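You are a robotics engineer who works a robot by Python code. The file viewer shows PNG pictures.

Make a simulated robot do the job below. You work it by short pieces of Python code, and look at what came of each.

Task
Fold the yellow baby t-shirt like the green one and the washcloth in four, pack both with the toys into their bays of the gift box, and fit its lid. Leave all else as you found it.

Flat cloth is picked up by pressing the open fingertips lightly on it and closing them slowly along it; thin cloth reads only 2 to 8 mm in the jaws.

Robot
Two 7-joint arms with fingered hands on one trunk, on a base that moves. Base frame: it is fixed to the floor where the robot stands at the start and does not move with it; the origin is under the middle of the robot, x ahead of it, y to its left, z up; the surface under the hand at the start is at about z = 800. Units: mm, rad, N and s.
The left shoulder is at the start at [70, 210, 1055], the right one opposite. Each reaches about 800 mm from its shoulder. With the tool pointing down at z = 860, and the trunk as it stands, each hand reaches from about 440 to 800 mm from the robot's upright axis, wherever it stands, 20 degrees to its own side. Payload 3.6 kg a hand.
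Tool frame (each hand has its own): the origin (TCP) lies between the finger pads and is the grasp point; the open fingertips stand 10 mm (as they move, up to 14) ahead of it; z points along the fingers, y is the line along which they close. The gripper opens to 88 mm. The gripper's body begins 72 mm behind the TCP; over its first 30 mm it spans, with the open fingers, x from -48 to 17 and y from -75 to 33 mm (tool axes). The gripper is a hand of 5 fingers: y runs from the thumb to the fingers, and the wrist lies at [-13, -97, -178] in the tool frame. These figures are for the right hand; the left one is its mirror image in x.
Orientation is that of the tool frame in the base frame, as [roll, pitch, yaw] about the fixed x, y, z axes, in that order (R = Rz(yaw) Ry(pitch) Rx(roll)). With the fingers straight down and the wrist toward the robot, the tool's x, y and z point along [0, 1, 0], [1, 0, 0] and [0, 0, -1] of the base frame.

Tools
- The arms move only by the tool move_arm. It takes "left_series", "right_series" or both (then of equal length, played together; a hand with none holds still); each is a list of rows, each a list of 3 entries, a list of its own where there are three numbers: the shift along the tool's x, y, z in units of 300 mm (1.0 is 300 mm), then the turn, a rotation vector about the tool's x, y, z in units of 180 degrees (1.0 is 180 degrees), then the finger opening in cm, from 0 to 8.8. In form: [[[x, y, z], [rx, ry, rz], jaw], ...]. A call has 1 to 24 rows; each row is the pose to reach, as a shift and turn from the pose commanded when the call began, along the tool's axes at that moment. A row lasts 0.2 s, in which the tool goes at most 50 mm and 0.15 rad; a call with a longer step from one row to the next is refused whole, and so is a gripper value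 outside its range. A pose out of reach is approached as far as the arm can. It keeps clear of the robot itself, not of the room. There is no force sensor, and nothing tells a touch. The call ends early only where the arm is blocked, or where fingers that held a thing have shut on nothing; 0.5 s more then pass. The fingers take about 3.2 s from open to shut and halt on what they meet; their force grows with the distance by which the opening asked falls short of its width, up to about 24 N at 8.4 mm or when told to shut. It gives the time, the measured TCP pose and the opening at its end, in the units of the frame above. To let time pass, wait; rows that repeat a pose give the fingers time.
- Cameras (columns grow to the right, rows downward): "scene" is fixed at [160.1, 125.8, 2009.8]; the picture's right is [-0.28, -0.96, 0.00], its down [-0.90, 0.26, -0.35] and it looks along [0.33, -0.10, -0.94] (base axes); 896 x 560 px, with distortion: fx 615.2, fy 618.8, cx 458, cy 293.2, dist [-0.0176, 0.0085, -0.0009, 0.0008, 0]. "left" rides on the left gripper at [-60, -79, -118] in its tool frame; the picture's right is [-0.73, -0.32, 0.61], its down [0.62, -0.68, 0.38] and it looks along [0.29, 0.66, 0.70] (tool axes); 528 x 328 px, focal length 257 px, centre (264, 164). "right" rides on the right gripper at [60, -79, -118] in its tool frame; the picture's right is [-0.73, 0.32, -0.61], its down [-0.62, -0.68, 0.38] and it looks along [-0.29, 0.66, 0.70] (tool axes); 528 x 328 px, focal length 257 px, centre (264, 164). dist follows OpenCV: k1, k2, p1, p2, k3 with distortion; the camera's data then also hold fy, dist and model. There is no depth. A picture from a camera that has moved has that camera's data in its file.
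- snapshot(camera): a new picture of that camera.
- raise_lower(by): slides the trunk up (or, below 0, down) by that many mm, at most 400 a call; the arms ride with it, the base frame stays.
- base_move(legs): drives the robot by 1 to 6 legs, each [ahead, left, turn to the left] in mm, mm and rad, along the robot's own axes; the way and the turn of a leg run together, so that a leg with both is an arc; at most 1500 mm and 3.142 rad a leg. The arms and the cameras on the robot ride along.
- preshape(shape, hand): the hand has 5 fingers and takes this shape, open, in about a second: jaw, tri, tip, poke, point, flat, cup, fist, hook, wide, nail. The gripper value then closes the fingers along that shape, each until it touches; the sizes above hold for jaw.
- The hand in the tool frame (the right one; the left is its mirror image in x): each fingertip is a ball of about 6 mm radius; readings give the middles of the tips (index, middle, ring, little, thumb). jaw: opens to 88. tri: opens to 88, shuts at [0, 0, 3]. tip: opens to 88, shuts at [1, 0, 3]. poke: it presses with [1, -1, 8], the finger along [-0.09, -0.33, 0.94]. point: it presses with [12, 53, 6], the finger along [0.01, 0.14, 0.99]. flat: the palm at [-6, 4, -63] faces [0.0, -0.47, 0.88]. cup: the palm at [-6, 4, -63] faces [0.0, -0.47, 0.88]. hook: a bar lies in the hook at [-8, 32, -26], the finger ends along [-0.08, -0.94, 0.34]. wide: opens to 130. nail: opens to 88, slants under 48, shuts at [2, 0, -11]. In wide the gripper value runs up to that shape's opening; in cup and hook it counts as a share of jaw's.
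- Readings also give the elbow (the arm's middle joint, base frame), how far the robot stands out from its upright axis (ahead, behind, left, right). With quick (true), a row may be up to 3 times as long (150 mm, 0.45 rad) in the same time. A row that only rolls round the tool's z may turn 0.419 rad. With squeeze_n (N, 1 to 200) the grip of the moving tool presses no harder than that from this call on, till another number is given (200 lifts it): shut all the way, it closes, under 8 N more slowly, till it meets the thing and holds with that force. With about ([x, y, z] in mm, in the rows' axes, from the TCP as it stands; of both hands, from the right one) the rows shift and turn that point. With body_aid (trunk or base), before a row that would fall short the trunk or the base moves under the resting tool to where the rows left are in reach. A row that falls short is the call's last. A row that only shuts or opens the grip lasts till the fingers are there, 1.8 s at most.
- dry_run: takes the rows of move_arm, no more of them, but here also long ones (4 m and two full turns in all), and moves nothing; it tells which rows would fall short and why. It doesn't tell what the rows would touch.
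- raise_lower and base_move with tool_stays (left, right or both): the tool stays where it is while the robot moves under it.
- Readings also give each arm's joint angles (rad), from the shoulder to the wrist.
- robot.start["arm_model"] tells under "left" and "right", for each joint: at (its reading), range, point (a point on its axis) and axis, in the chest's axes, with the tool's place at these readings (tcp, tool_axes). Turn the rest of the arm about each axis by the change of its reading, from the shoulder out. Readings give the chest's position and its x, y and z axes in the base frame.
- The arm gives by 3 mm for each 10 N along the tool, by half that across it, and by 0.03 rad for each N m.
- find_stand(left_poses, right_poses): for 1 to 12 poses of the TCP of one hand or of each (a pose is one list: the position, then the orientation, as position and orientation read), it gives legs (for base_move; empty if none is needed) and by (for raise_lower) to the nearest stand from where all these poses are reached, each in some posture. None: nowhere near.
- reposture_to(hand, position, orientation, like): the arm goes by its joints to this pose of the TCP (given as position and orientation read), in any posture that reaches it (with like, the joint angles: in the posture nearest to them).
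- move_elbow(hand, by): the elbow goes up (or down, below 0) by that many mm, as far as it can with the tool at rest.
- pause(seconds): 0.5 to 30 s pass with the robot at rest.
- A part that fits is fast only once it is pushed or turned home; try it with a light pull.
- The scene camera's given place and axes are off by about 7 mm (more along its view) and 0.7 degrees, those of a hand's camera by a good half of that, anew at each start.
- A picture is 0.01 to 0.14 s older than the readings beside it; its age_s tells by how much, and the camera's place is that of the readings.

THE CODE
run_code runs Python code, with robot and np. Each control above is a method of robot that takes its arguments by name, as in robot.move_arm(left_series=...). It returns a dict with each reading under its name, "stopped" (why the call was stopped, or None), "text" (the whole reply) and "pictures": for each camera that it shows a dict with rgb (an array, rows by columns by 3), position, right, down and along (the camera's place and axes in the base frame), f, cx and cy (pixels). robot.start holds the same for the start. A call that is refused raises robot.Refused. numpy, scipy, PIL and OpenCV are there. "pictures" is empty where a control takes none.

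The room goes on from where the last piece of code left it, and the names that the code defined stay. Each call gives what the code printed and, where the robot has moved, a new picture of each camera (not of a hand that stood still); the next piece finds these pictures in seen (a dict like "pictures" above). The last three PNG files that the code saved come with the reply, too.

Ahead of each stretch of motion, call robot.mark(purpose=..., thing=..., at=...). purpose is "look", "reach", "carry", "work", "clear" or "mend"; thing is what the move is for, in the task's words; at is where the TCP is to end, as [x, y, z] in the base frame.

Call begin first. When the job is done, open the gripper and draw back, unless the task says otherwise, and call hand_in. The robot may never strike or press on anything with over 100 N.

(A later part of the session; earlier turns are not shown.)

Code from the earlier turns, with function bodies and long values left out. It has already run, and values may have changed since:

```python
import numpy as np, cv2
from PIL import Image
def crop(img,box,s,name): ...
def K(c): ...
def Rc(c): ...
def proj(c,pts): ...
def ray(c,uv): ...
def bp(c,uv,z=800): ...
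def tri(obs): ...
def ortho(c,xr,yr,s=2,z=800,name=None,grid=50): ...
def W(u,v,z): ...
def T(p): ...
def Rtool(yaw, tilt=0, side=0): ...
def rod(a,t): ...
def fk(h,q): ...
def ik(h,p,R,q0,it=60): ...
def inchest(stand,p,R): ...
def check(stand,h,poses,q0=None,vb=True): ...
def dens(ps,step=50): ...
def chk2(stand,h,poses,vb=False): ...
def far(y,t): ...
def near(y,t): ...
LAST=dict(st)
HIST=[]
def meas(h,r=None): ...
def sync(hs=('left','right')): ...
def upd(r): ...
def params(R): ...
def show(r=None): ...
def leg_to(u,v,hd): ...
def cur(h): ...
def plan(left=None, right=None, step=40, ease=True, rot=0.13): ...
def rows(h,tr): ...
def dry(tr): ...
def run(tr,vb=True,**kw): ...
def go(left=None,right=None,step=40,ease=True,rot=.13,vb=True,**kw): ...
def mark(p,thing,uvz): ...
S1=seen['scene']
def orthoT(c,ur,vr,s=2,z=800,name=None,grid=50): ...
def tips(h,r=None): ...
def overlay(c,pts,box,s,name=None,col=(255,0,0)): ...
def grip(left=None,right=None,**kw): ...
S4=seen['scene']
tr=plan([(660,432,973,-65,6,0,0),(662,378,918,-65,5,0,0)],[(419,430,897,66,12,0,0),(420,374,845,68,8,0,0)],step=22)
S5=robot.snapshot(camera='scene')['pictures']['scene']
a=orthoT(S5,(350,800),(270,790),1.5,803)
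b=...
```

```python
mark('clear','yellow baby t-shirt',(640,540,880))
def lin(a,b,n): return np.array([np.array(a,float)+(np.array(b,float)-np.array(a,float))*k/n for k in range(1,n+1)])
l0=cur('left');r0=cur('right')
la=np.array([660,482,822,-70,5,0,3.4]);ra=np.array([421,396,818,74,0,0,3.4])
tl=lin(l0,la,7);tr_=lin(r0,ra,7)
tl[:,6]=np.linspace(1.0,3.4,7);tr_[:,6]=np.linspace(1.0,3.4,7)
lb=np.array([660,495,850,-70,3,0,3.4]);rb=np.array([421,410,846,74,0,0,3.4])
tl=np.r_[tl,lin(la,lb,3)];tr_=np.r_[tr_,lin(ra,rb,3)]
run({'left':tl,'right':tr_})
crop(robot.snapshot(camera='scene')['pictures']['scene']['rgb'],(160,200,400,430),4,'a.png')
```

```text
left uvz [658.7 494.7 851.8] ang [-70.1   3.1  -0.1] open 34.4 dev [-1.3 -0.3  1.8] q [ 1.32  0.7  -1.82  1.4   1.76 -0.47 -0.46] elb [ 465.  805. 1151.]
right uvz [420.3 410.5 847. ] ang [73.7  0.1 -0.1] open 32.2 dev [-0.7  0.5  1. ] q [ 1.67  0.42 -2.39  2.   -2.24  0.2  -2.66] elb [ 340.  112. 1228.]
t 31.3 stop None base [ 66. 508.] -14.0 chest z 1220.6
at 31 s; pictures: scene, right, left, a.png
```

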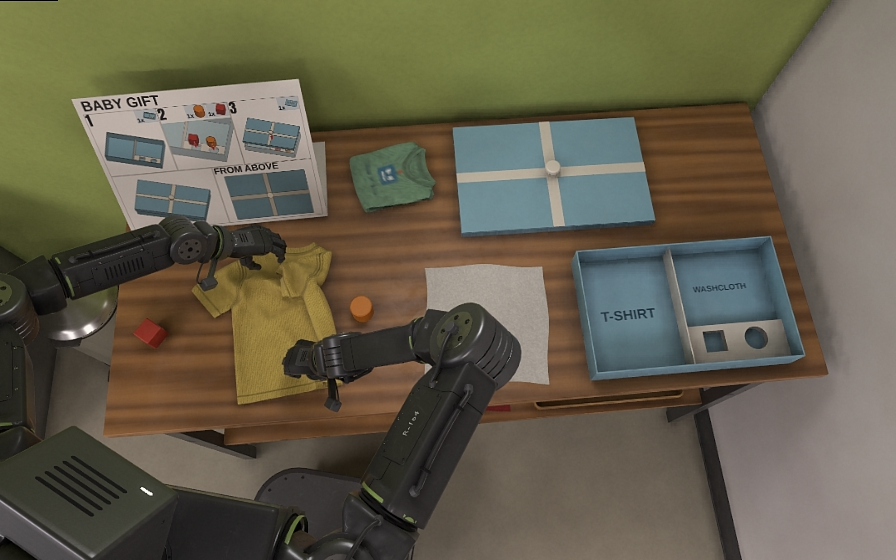

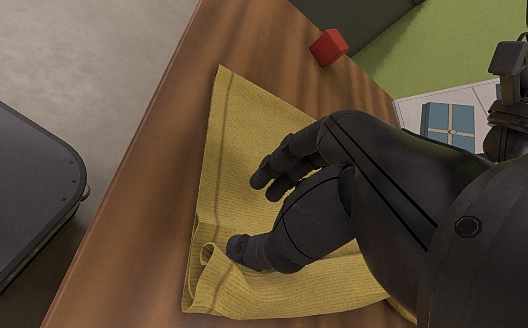

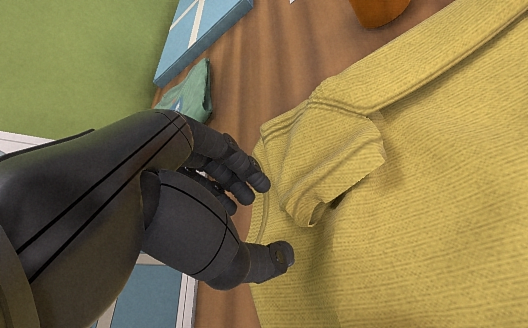

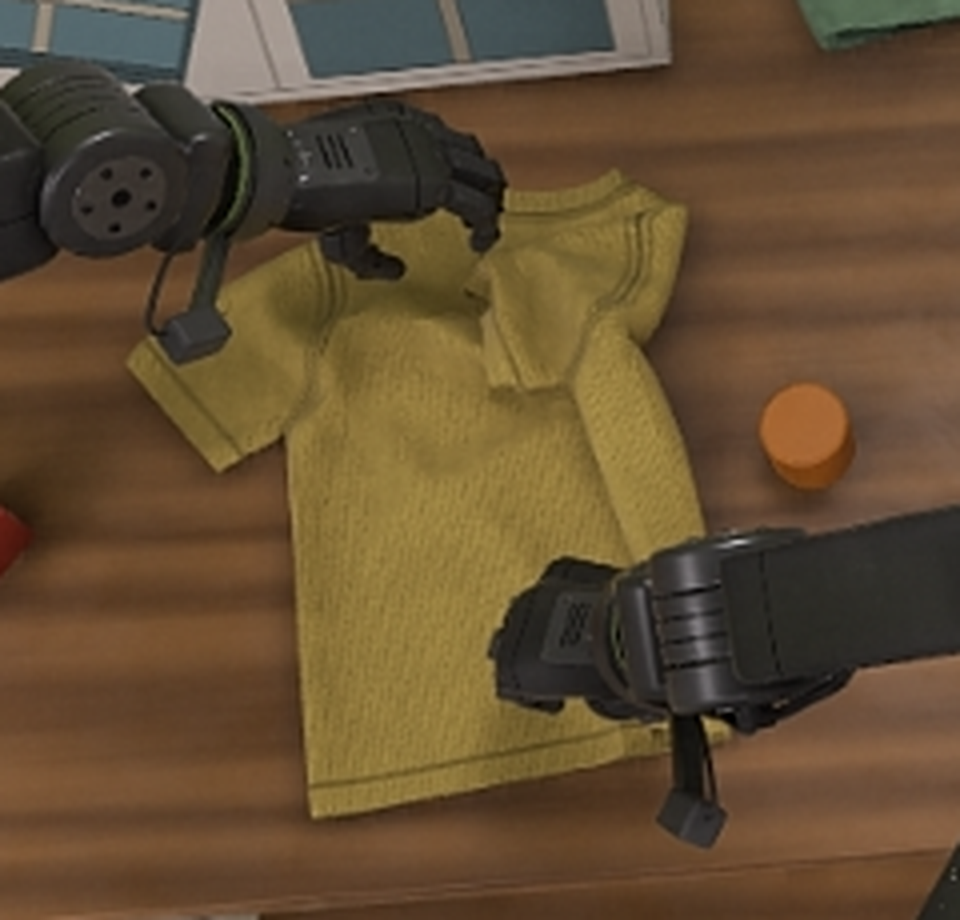

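```python
S6=seen['scene'];R6=seen['right'];L6=seen['left']
crop(R6['rgb'],(160,190,330,328),6,'b.png');crop(L6['rgb'],(230,50,450,270),5,'c.png')
a=orthoT(S6,(350,780),(320,720),2,804);b=orthoT(R6,(350,780),(320,720),2,804)
Image.fromarray(np.hstack([a,b])).save('a.png')
```

```text
at 31 s; pictures: b.png, c.png, a.png
```

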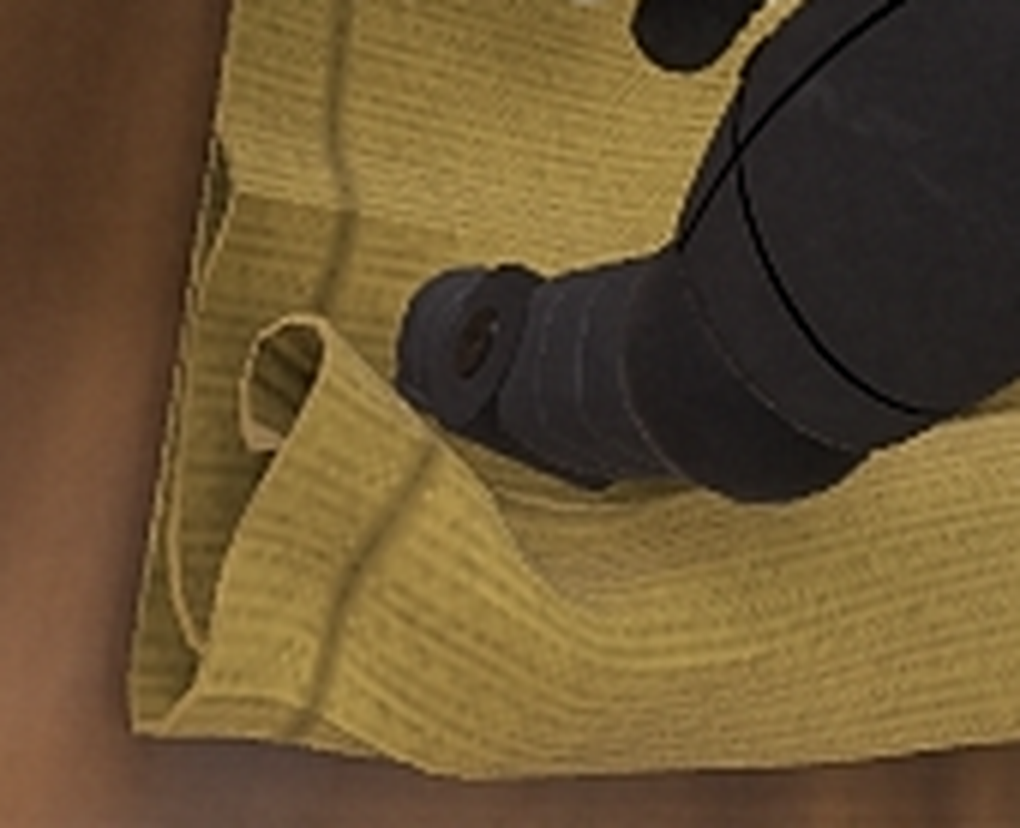

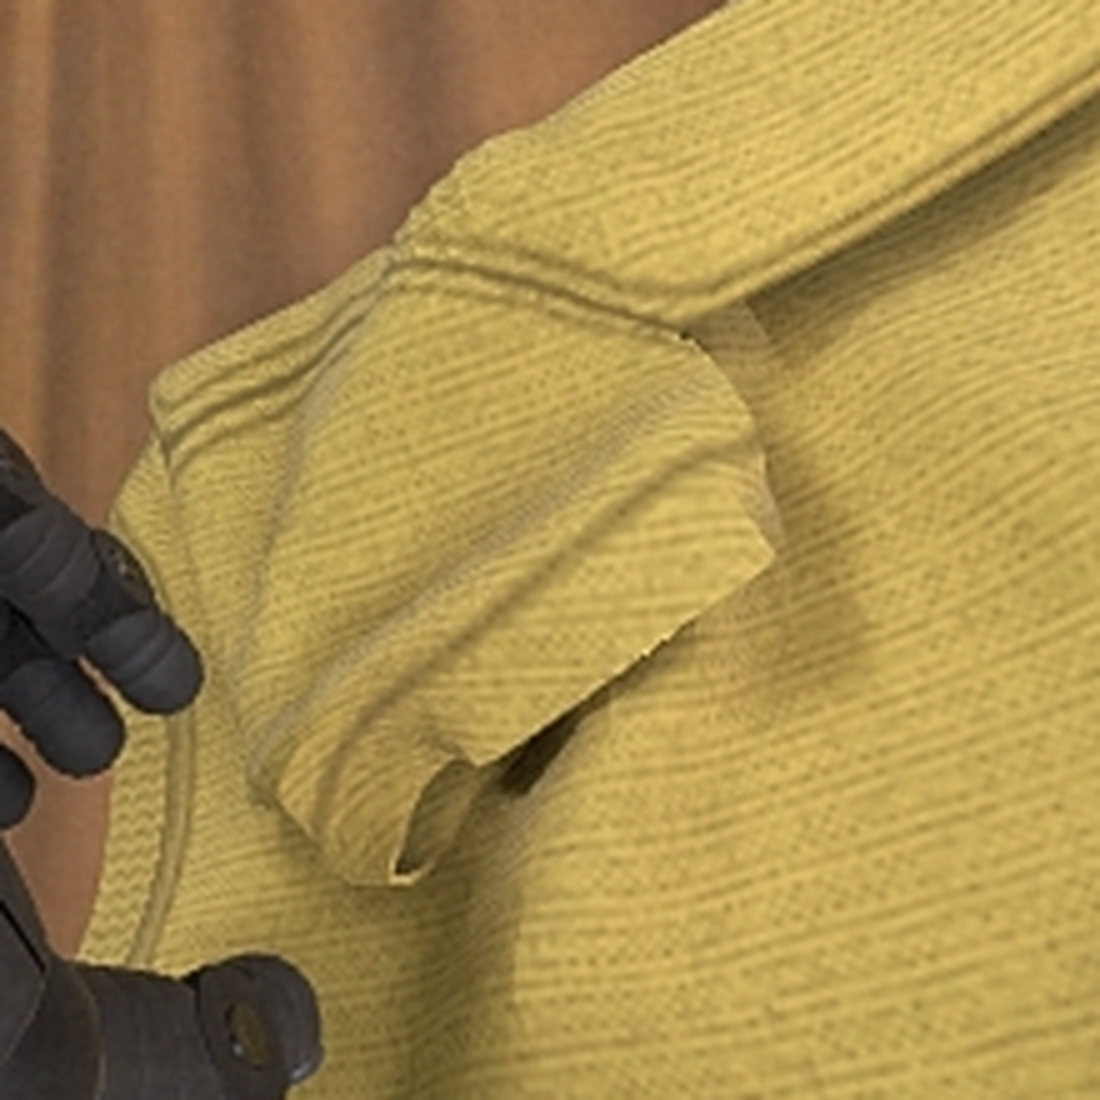

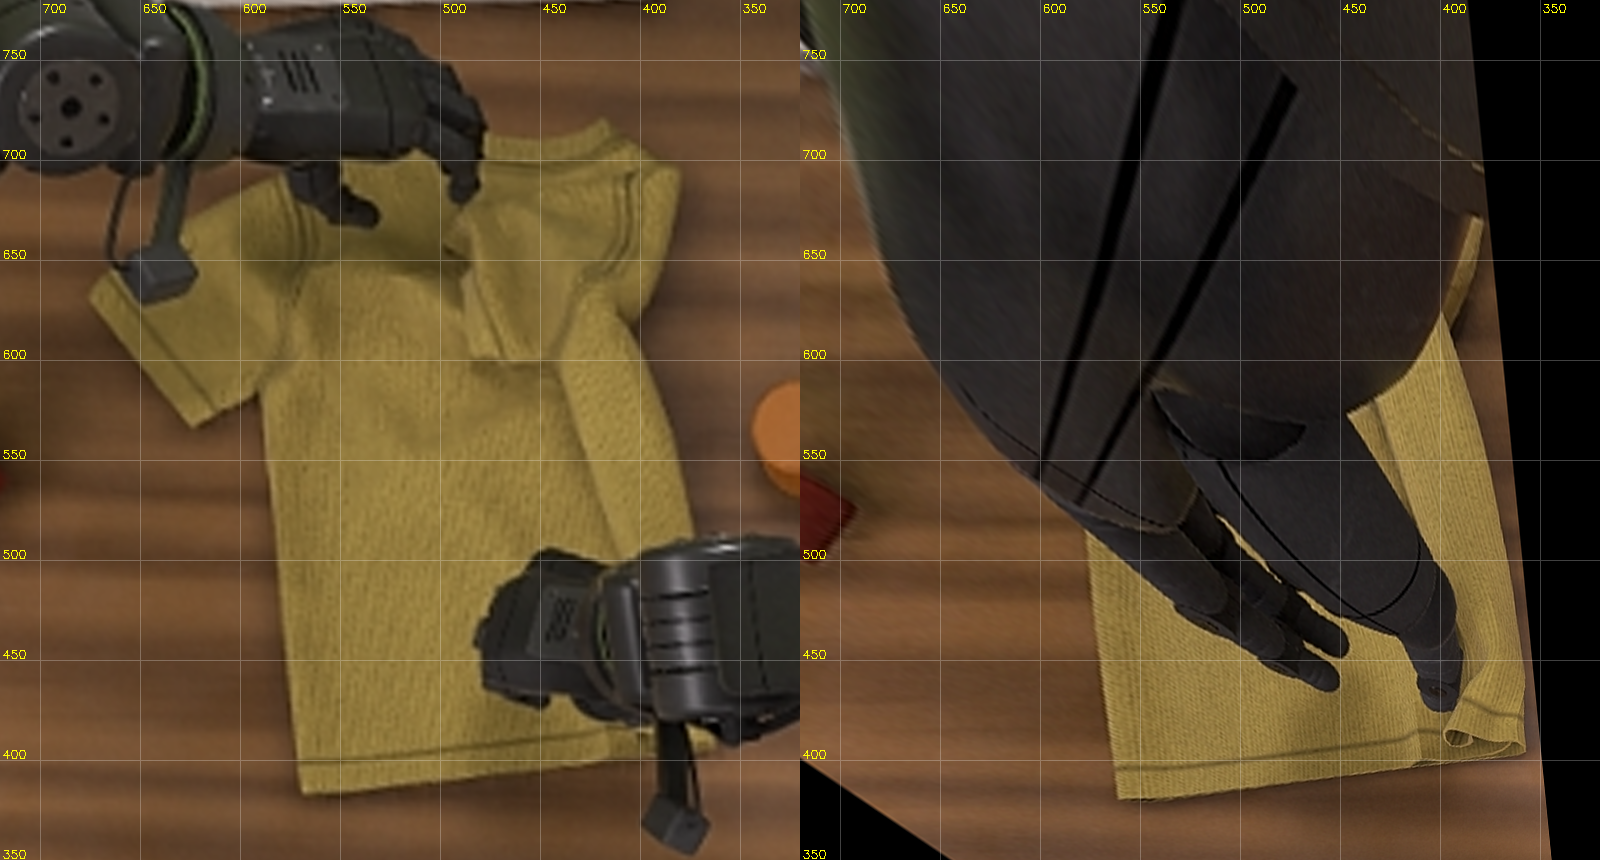

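```python
for z in (1000,1020,1040,1060,1080): a=T(bp(S1,(299,79),z));b=T(bp(S1,(72,99),z));print(z,a.round(),b.round(),np.linalg.norm(a-b).round())
a=T(bp(S1,(327,216),803));b=T(bp(S1,(133,234),803));print(a.round(),b.round(),np.linalg.norm(a-b).round())
mark('work','yellow baby t-shirt',(712,480,810))
go([(688,482,835,-72,0,0,3.4),(692,480,810,-72,0,0,3.4)],[(416,460,835,74,0,0,3.4),(415,468,810,74,0,0,3.4)],step=18)
go([(712,480,810,-72,0,0,3.4)],[(403,467,810,74,0,0,3.4)],step=5)
crop(robot.snapshot(camera='scene')['pictures']['scene']['rgb'],(160,200,400,430),4,'a.png')
```

```text
1000 [ 987.  404. 1000.] [ 979.  857. 1000.] 453.0
1020 [ 970.  399. 1020.] [ 962.  843. 1020.] 444.0
1040 [ 953.  394. 1040.] [ 946.  829. 1040.] 435.0
1060 [ 937.  389. 1060.] [ 929.  815. 1060.] 426.0
1080 [ 920.  384. 1080.] [ 912.  801. 1080.] 417.0
[781. 388. 803.] [774. 812. 803.] 423.0
left uvz [691.1 479.5 812.2] ang [-72.1  -0.1   0.1] open 34.4 dev [-0.9 -0.5  2.2] q [ 1.2   0.51 -1.69  1.04  1.89 -0.6  -0.74] elb [ 470.  751. 1115.]
right uvz [414.6 468.5 811.9] ang [73.7  0.1 -0.2] open 33.0 dev [-0.4  0.5  1.9] q [ 1.45  0.32 -2.24  1.9  -2.36  0.35 -2.6 ] elb [ 353.  142. 1166.]
t 33.1 stop None base [ 66. 508.] -14.0 chest z 1220.6
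left uvz [710.7 479.2 811.8] ang [-72.1  -0.1   0.1] open 34.2 dev [-1.3 -0.8  1.8] q [ 1.18  0.44 -1.63  0.88  1.94 -0.66 -0.86] elb [ 471.  731. 1108.]
right uvz [403.6 467.5 812.2] ang [73.7  0.3 -0.2] open 33.1 dev [0.6 0.5 2.2] q [ 1.42  0.35 -2.22  1.94 -2.41  0.39 -2.58] elb [ 347.  134. 1159.]
t 34.9 stop None base [ 66. 508.] -14.0 chest z 1220.6
at 35 s; pictures: scene, right, left, a.png
```

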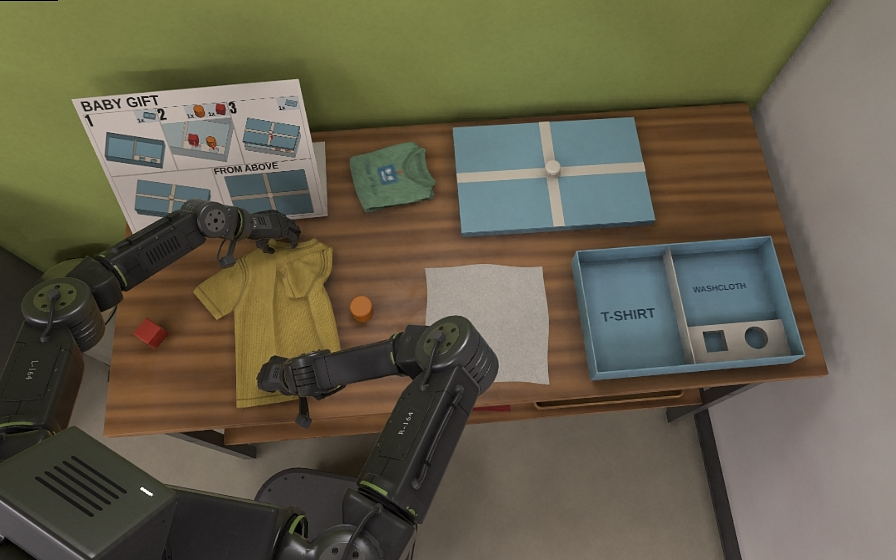

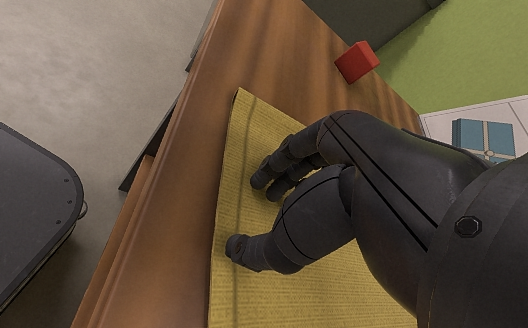

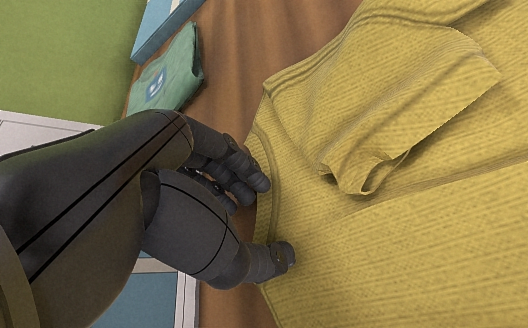

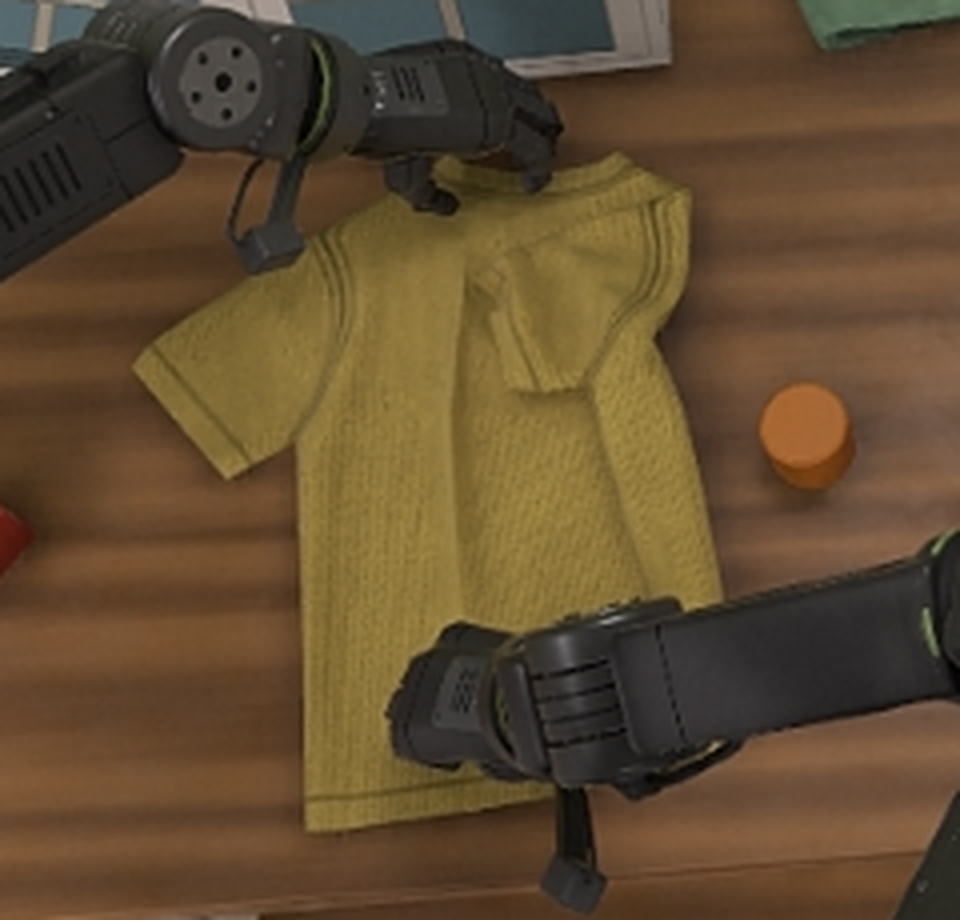

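```python
S7=seen['scene']
def sT(c,uv,z=804): return (T(bp(c,uv,z))-np.array([3.5,4.5,0])).round(1)
for n,uv in dict(hem=(305,832),arm=(299,440),cuff=(229,480),tip=(132,365),colL=(445,157),colR=(620,152),shR=(690,192)).items(): print(n,sT(S7,(160+uv[0]/4,200+uv[1]/4)))
print(T(bp(seen['right'],(238.5,87),804)))
mark('reach','yellow baby t-shirt',(622,625,810))
go([(706,485,838,-72,0,0,3.4),(660,570,850,-66,0,0,3.2),(625,622,832,-62,0,0,3.2)],[(402,470,830,74,0,0,3.4),(397,510,838,76,0,0,3.2),(393,545,830,76,0,0,3.2)],step=30)
S8=robot.snapshot(camera='scene')['pictures']['scene']
orthoT(S8,(350,780),(320,720),2,804,'a.png')
```

```text
hem [372.3 566.7 804. ]
arm [575.9 577.5 804. ]
cuff [557.1 612.8 804. ]
tip [624.9 667.  804. ]
colL [731.1 504.9 804. ]
colR [725.9 410.3 804. ]
shR [699.  372.8 804. ]
[374.9865616  562.71832119 804.        ]
left uvz [623.9 621.7 833.2] ang [-62.1   0.1  -0.1] open 33.8 dev [-1.1 -0.3  1.2] q [ 1.32  1.03 -1.91  1.64  1.63 -0.4  -0.36] elb [ 414.  893. 1166.]
right uvz [392.8 544.8 831.2] ang [75.9  0.2 -0.1] open 32.2 dev [-0.2 -0.2  1.2] q [ 1.41  0.14 -2.14  1.9  -2.38  0.5  -2.49] elb [ 373.  193. 1156.]
t 37.9 stop None base [ 66. 508.] -14.0 chest z 1219.9
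at 38 s; pictures: scene, right, left, a.png
```

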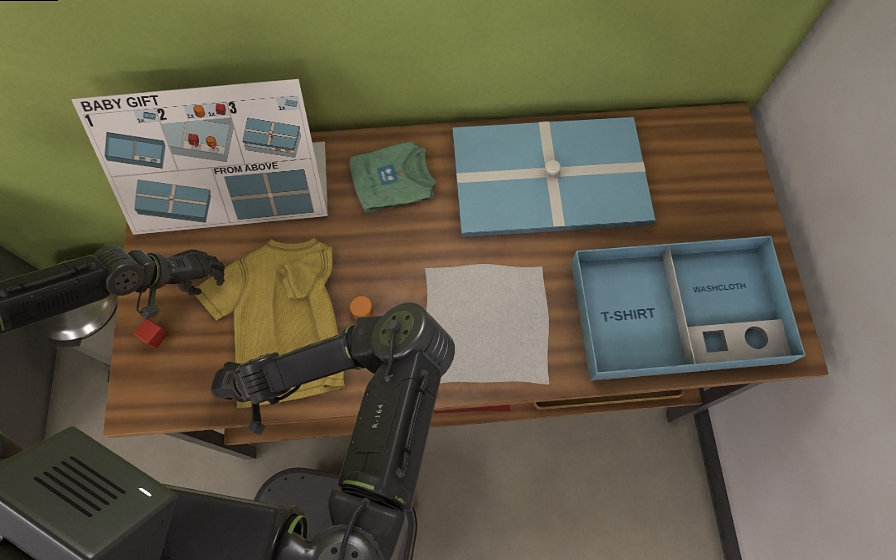

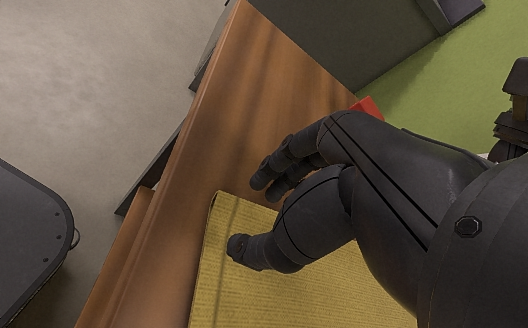

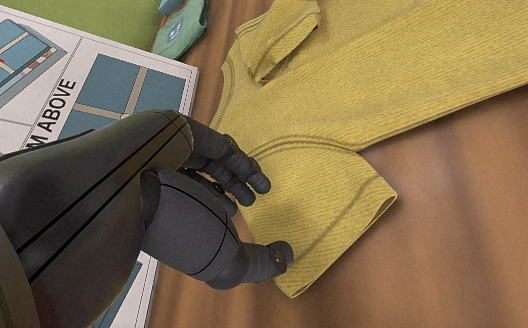

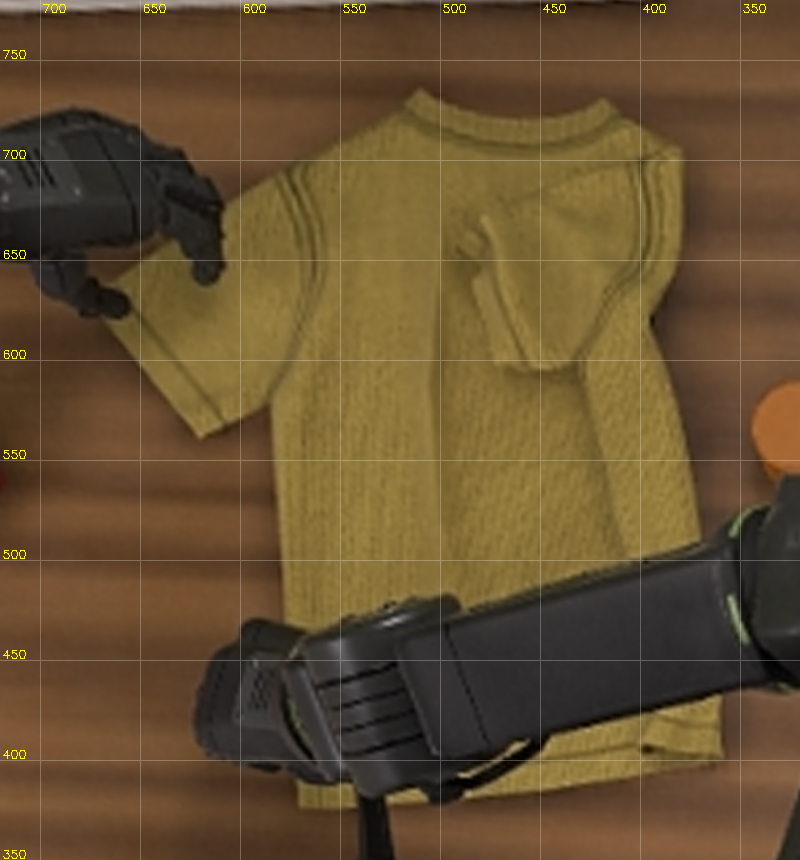

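```python
FL=[(627,615,862,-80,0,0,0),(634,535,902,-82,0,0,0),(640,462,872,-84,0,0,0),(643,432,832,-85,0,0,0)]
FR=[(394,536,826,82,0,0,0),(396,508,840,83,0,0,0),(398,488,830,84,0,0,0),(399,480,819,85,0,0,0)]
r=robot.dry_run(**{h+'_series':rows(h,t) for h,t in plan([(625,636,809,-80,0,0,2.6)]+FL,[(393,545,809,82,0,0,2.4)]+FR,step=25).items()})
print(r['text'])
if 'every row is in reach' in r['text']:
    go([(625,634,820,-78,0,0,2.6),(625,636,808.5,-80,0,0,2.6)],[(393,545,820,81,0,0,2.4),(393,545,808.5,82,0,0,2.4)],step=10,rot=.09)
    grip([0],[0])
```

```text
every row is in reach
left fingertips at the last pose, as now bent (base frame): [[708.0, 274.0, 831.0], [721.0, 272.0, 831.0], [735.0, 270.0, 834.0], [748.0, 267.0, 844.0], [718.0, 318.0, 832.0]]
right fingertips at the last pose, as now bent (base frame): [[488.0, 413.0, 816.0], [501.0, 409.0, 817.0], [516.0, 406.0, 820.0], [528.0, 405.0, 830.0], [480.0, 369.0, 818.0]]
left uvz [623.5 635.4 811.2] ang [-79.9   0.3   0. ] open 27.7 dev [-1.5 -0.6  2.7] q [ 1.14  0.99 -1.69  1.43  2.04 -0.63 -1.11] elb [ 413.  885. 1136.]
right uvz [392.6 544.7 811.2] ang [81.9 -0.  -0.3] open 25.6 dev [-0.4 -0.3  2.7] q [ 1.44  0.08 -2.23  1.82 -2.31  0.36 -2.6 ] elb [ 379.  211. 1162.]
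t 39.7 stop None base [ 66. 508.] -14.0 chest z 1220.1
left uvz [623.6 635.5 812.3] ang [-79.9   0.3   0.1] open 0.0 dev [-1.4 -0.5  3.8] q [ 1.14  0.99 -1.69  1.43  2.04 -0.63 -1.1 ] elb [ 413.  885. 1136.]
right uvz [392.2 545.  811.2] ang [82.   0.1 -0.4] open 0.0 dev [-0.8  0.   2.7] q [ 1.44  0.08 -2.23  1.82 -2.31  0.36 -2.6 ] elb [ 379.  211. 1162.]
t 42.2 stop None base [ 66. 508.] -14.0 chest z 1219.9
at 43 s; pictures: scene, right, left
```

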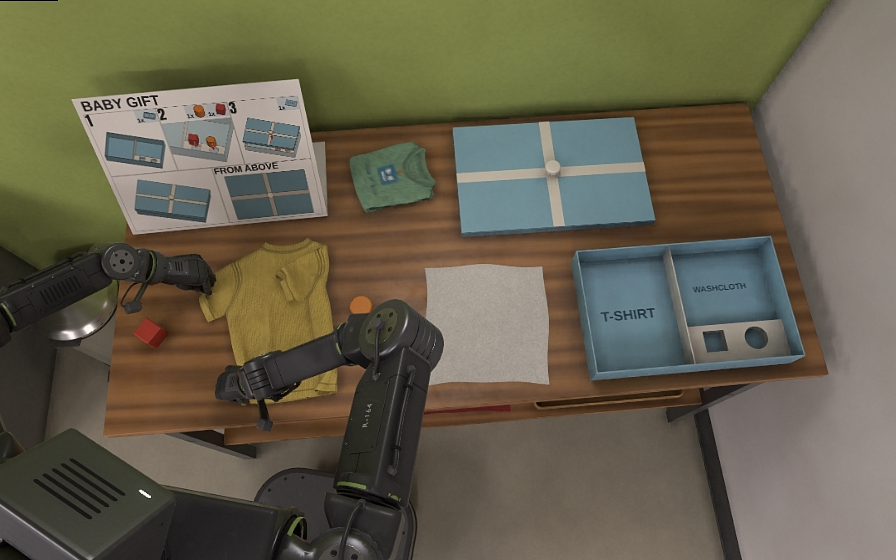

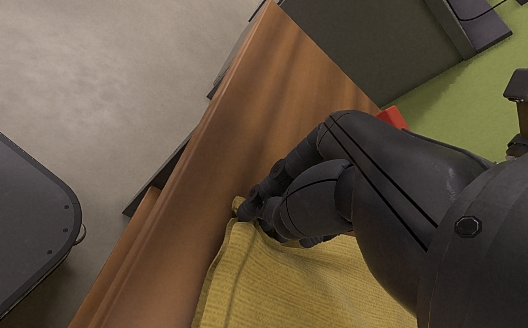

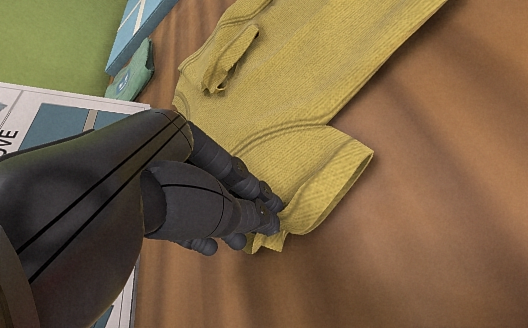

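```python
print(LAST['left_fingertips'],LAST['right_fingertips'])
crop(seen['right']['rgb'],(190,150,350,290),7,'a.png');crop(seen['left']['rgb'],(170,120,390,280),6,'b.png')
orthoT(seen['scene'],(350,780),(320,720),2,804,'c.png');
```

```text
[[-6.3, 4.5, 4.2], [8.4, 2.1, 3.6], [23.1, -2.1, 0.0], [36.0, 0.5, -10.3], [1.3, -4.1, 2.8]] [[4.6, -3.3, 0.9], [-10.3, 1.7, 3.4], [-22.4, -0.9, 0.1], [-36.1, -0.1, -11.0], [-2.1, 5.9, -1.7]]
at 43 s; pictures: a.png, b.png, c.png
```

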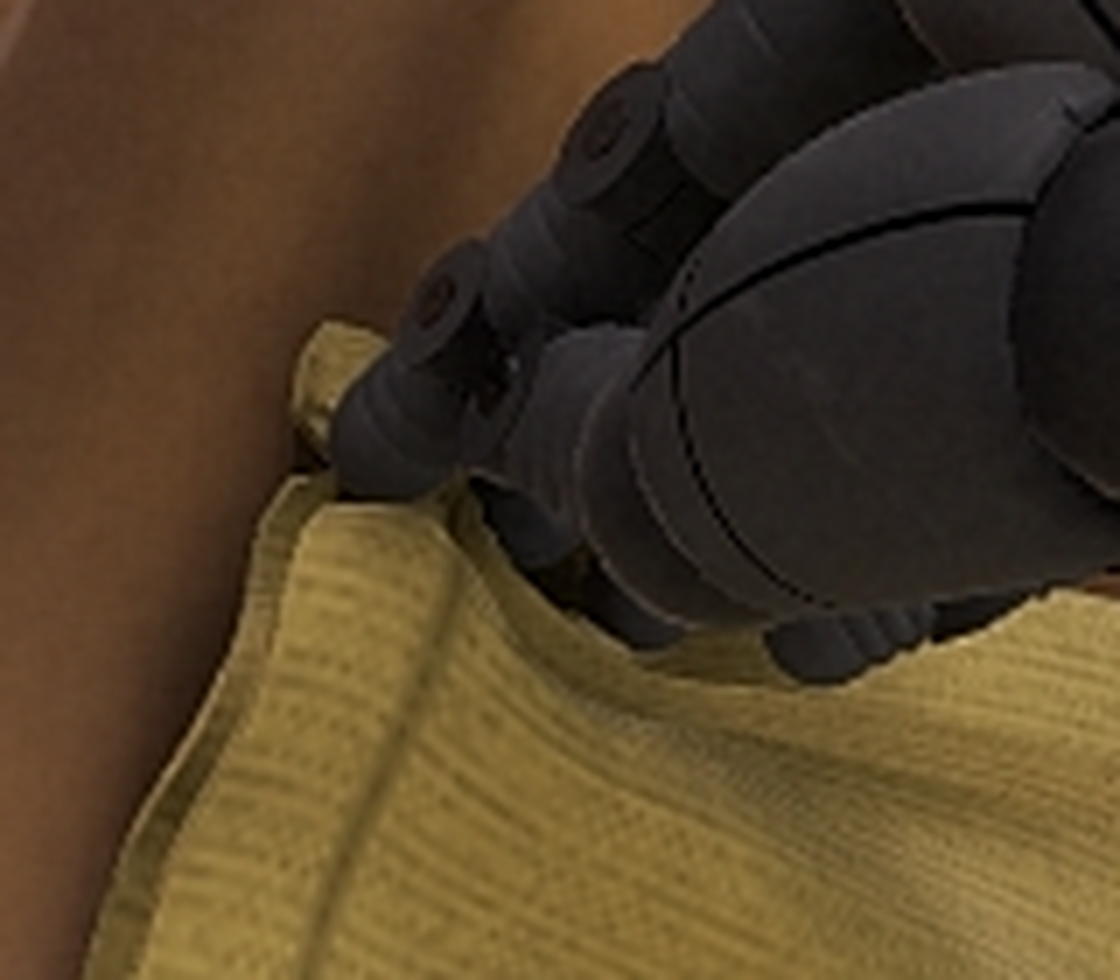

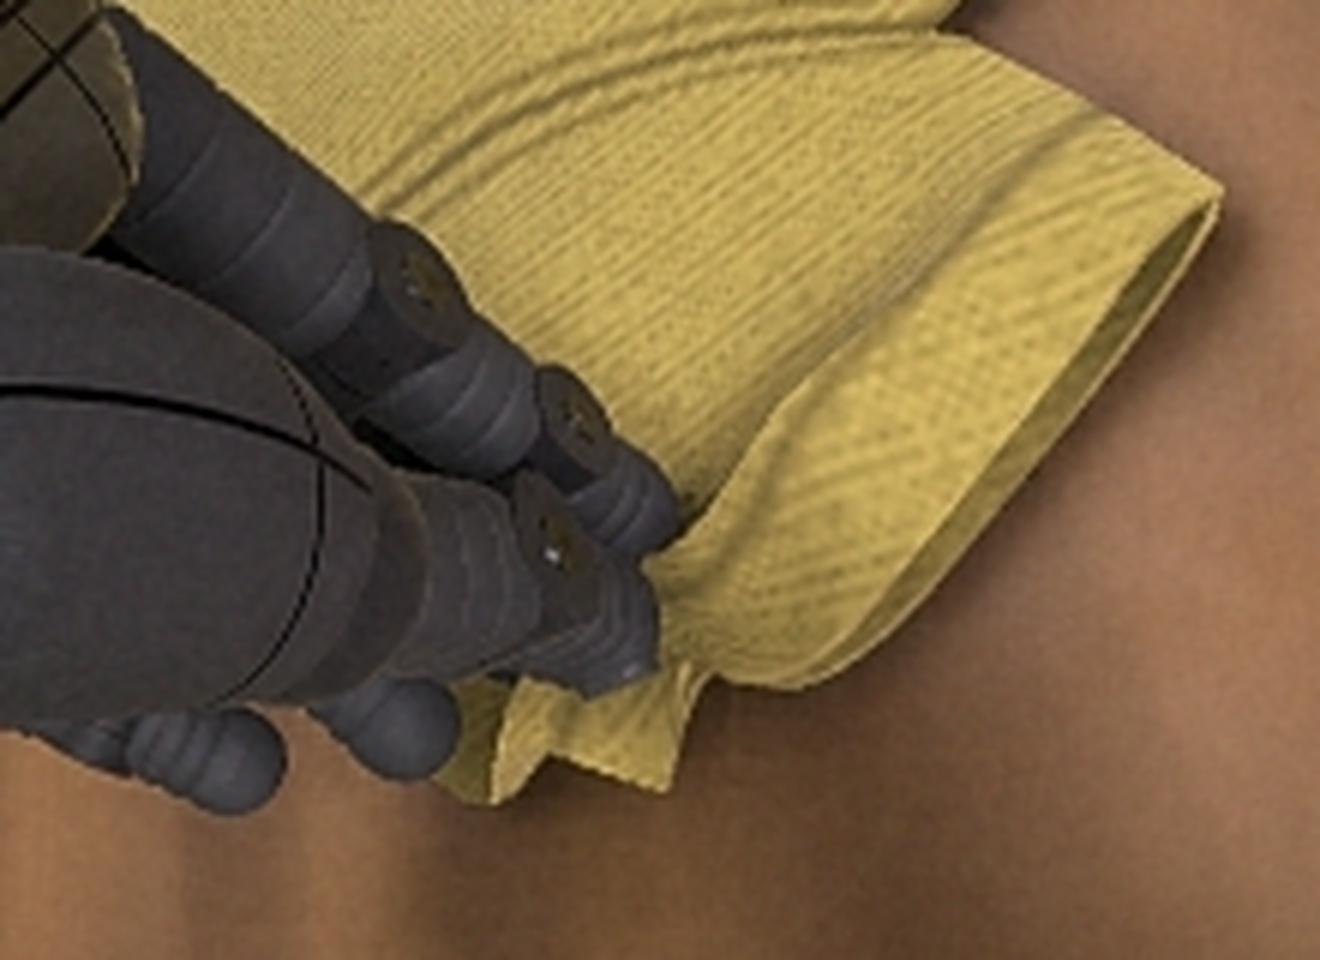

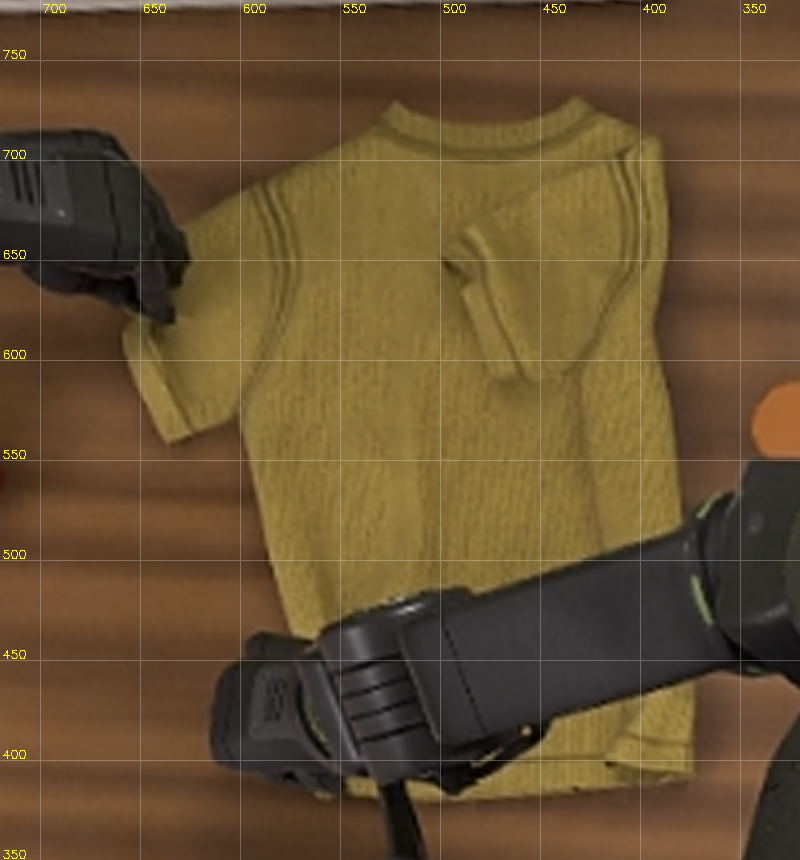

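```python
mark('work','yellow baby t-shirt',(643,448,832))
go([(626,628,838,-80,0,0,0),(630,600,876,-81,0,0,0)],[(393,542,822,82,0,0,0),(394,532,835,82,0,0,0)],step=15)
print(LAST['left_fingertips'],LAST['right_fingertips'])
```

```text
left uvz [629.  600.1 877.2] ang [-81.    0.2  -0.1] open 0.0 dev [-1.   0.1  1.2] q [ 1.31  0.99 -1.73  1.56  1.95 -0.7  -0.88] elb [ 424.  882. 1167.]
right uvz [393.8 531.8 836.3] ang [81.9 -0.  -0.3] open 0.0 dev [-0.2 -0.2  1.3] q [ 1.52  0.12 -2.23  1.9  -2.27  0.36 -2.6 ] elb [ 379.  196. 1187.]
t 45.1 stop None base [ 66. 508.] -14.0 chest z 1220.9
[[-5.9, 0.3, 2.8], [9.5, 1.1, 5.0], [23.1, -2.1, 0.0], [36.0, 0.5, -10.3], [0.9, 3.1, 1.7]] [[6.5, 0.7, 1.5], [-10.1, 2.2, 4.6], [-22.1, 2.4, 0.1], [-36.0, 3.1, -10.3], [-0.4, 6.0, -0.1]]
at 45 s; pictures: scene, right, left
```

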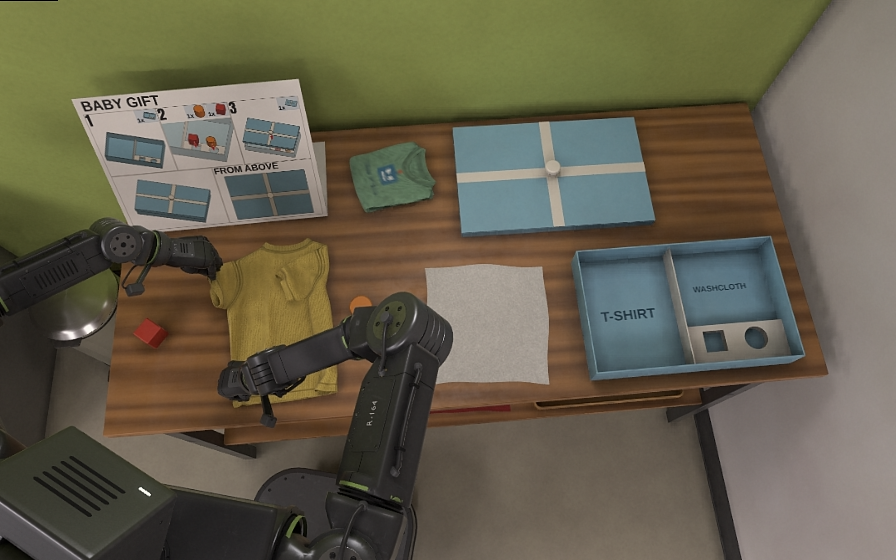

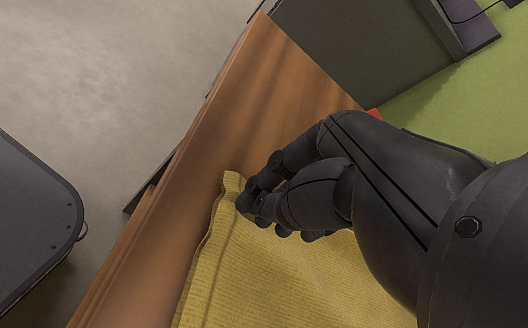

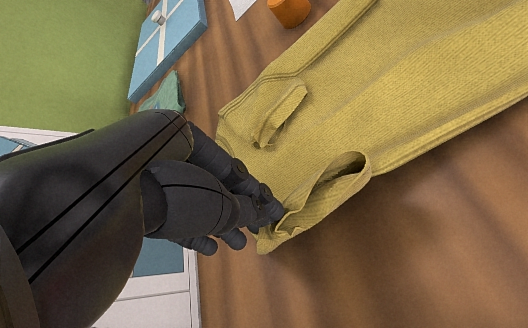

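```python
R9=seen['right']
crop(R9['rgb'],(170,140,350,290),6,'a.png');crop(seen['left']['rgb'],(170,120,390,280),6,'b.png')
orthoT(R9,(350,550),(460,640),4,806,'c.png',grid=20);
```

```text
at 45 s; pictures: a.png, b.png, c.png
```

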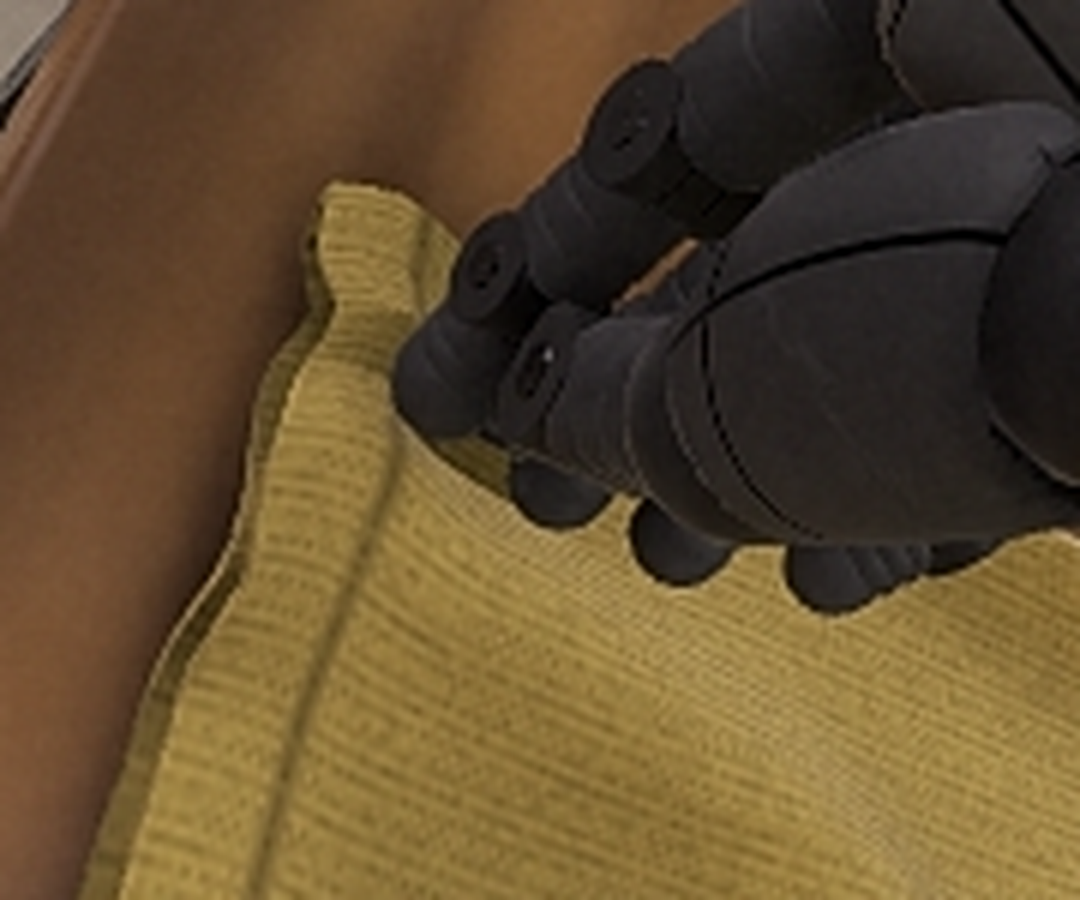

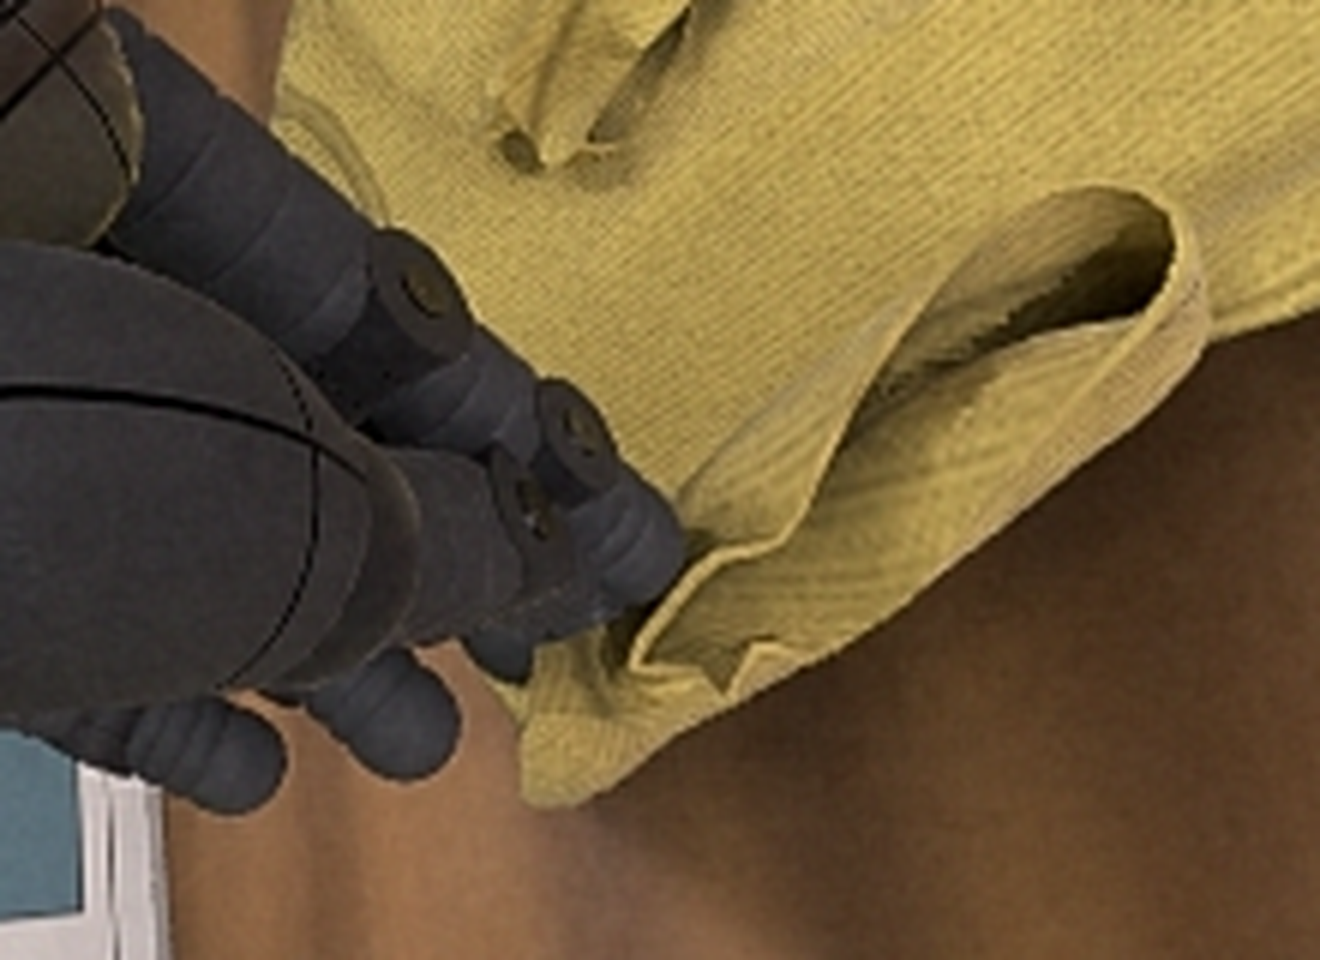

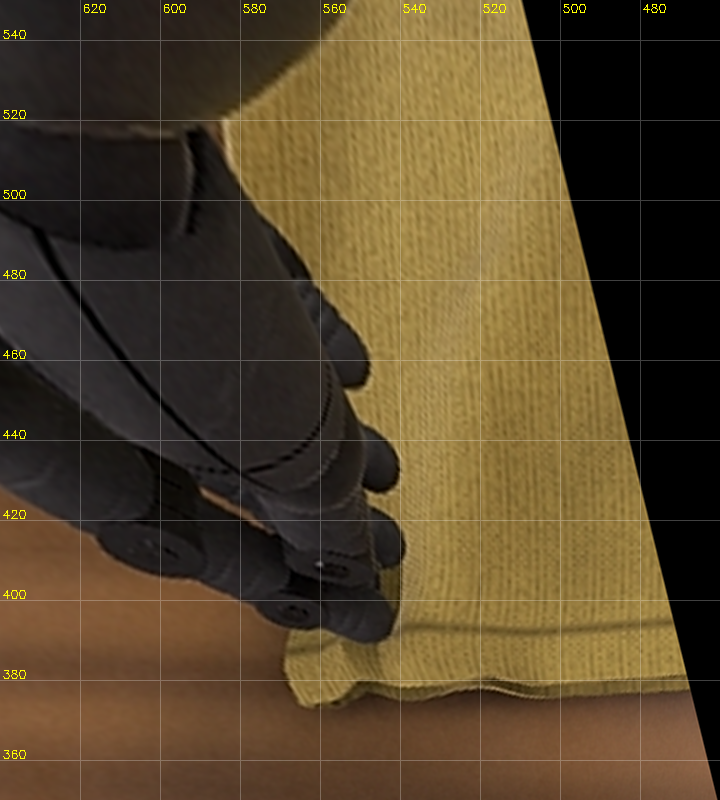

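```python
mark('mend','yellow baby t-shirt',(397,545,808))
r0=cur('right')
ra=np.array([397,545,826,76,0,0,3.5]);rb=np.array([397,545,808,76,0,0,3.5])
t=np.r_[lin(r0,ra,6),lin(ra,rb,3)];t[:,6]=3.5
run({'right':t})
grip(None,[1.8,0])
print(LAST['right_fingertips'])
crop(robot.snapshot(camera='right')['pictures']['right']['rgb'],(170,140,350,290),6,'a.png')
```

```text
left uvz [628.6 600.1 877.2] ang [-81.    0.2  -0. ] open 0.0 dev [-1.4  0.1  1.2] q [ 1.31  0.99 -1.73  1.56  1.95 -0.7  -0.89] elb [ 424.  881. 1167.]
right uvz [396.5 545.1 811. ] ang [75.9  0.  -0.3] open 36.3 dev [-0.5  0.1  3. ] q [ 1.37  0.13 -2.16  1.84 -2.4   0.47 -2.51] elb [ 371.  199. 1143.]
t 48.3 stop None base [ 66. 508.] -14.0 chest z 1221.1
left uvz [628.7 599.9 877.5] ang [-81.    0.2  -0.1] open 0.0 dev [-1.3 -0.1  1.5] q [ 1.31  0.99 -1.73  1.56  1.95 -0.7  -0.88] elb [ 424.  881. 1167.]
right uvz [396.7 545.  810.4] ang [75.9  0.1 -0.3] open 7.2 dev [-0.3  0.   2.4] q [ 1.36  0.13 -2.16  1.83 -2.41  0.47 -2.51] elb [ 370.  198. 1142.]
t 50.7 stop None base [ 66. 508.] -14.0 chest z 1221.0
[[4.0, 8.0, 3.2], [-9.0, 7.2, 1.5], [-24.1, 4.3, -0.3], [-35.3, 5.7, -9.9], [-0.3, -5.1, 0.3]]
at 51 s; pictures: scene, right, a.png
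```

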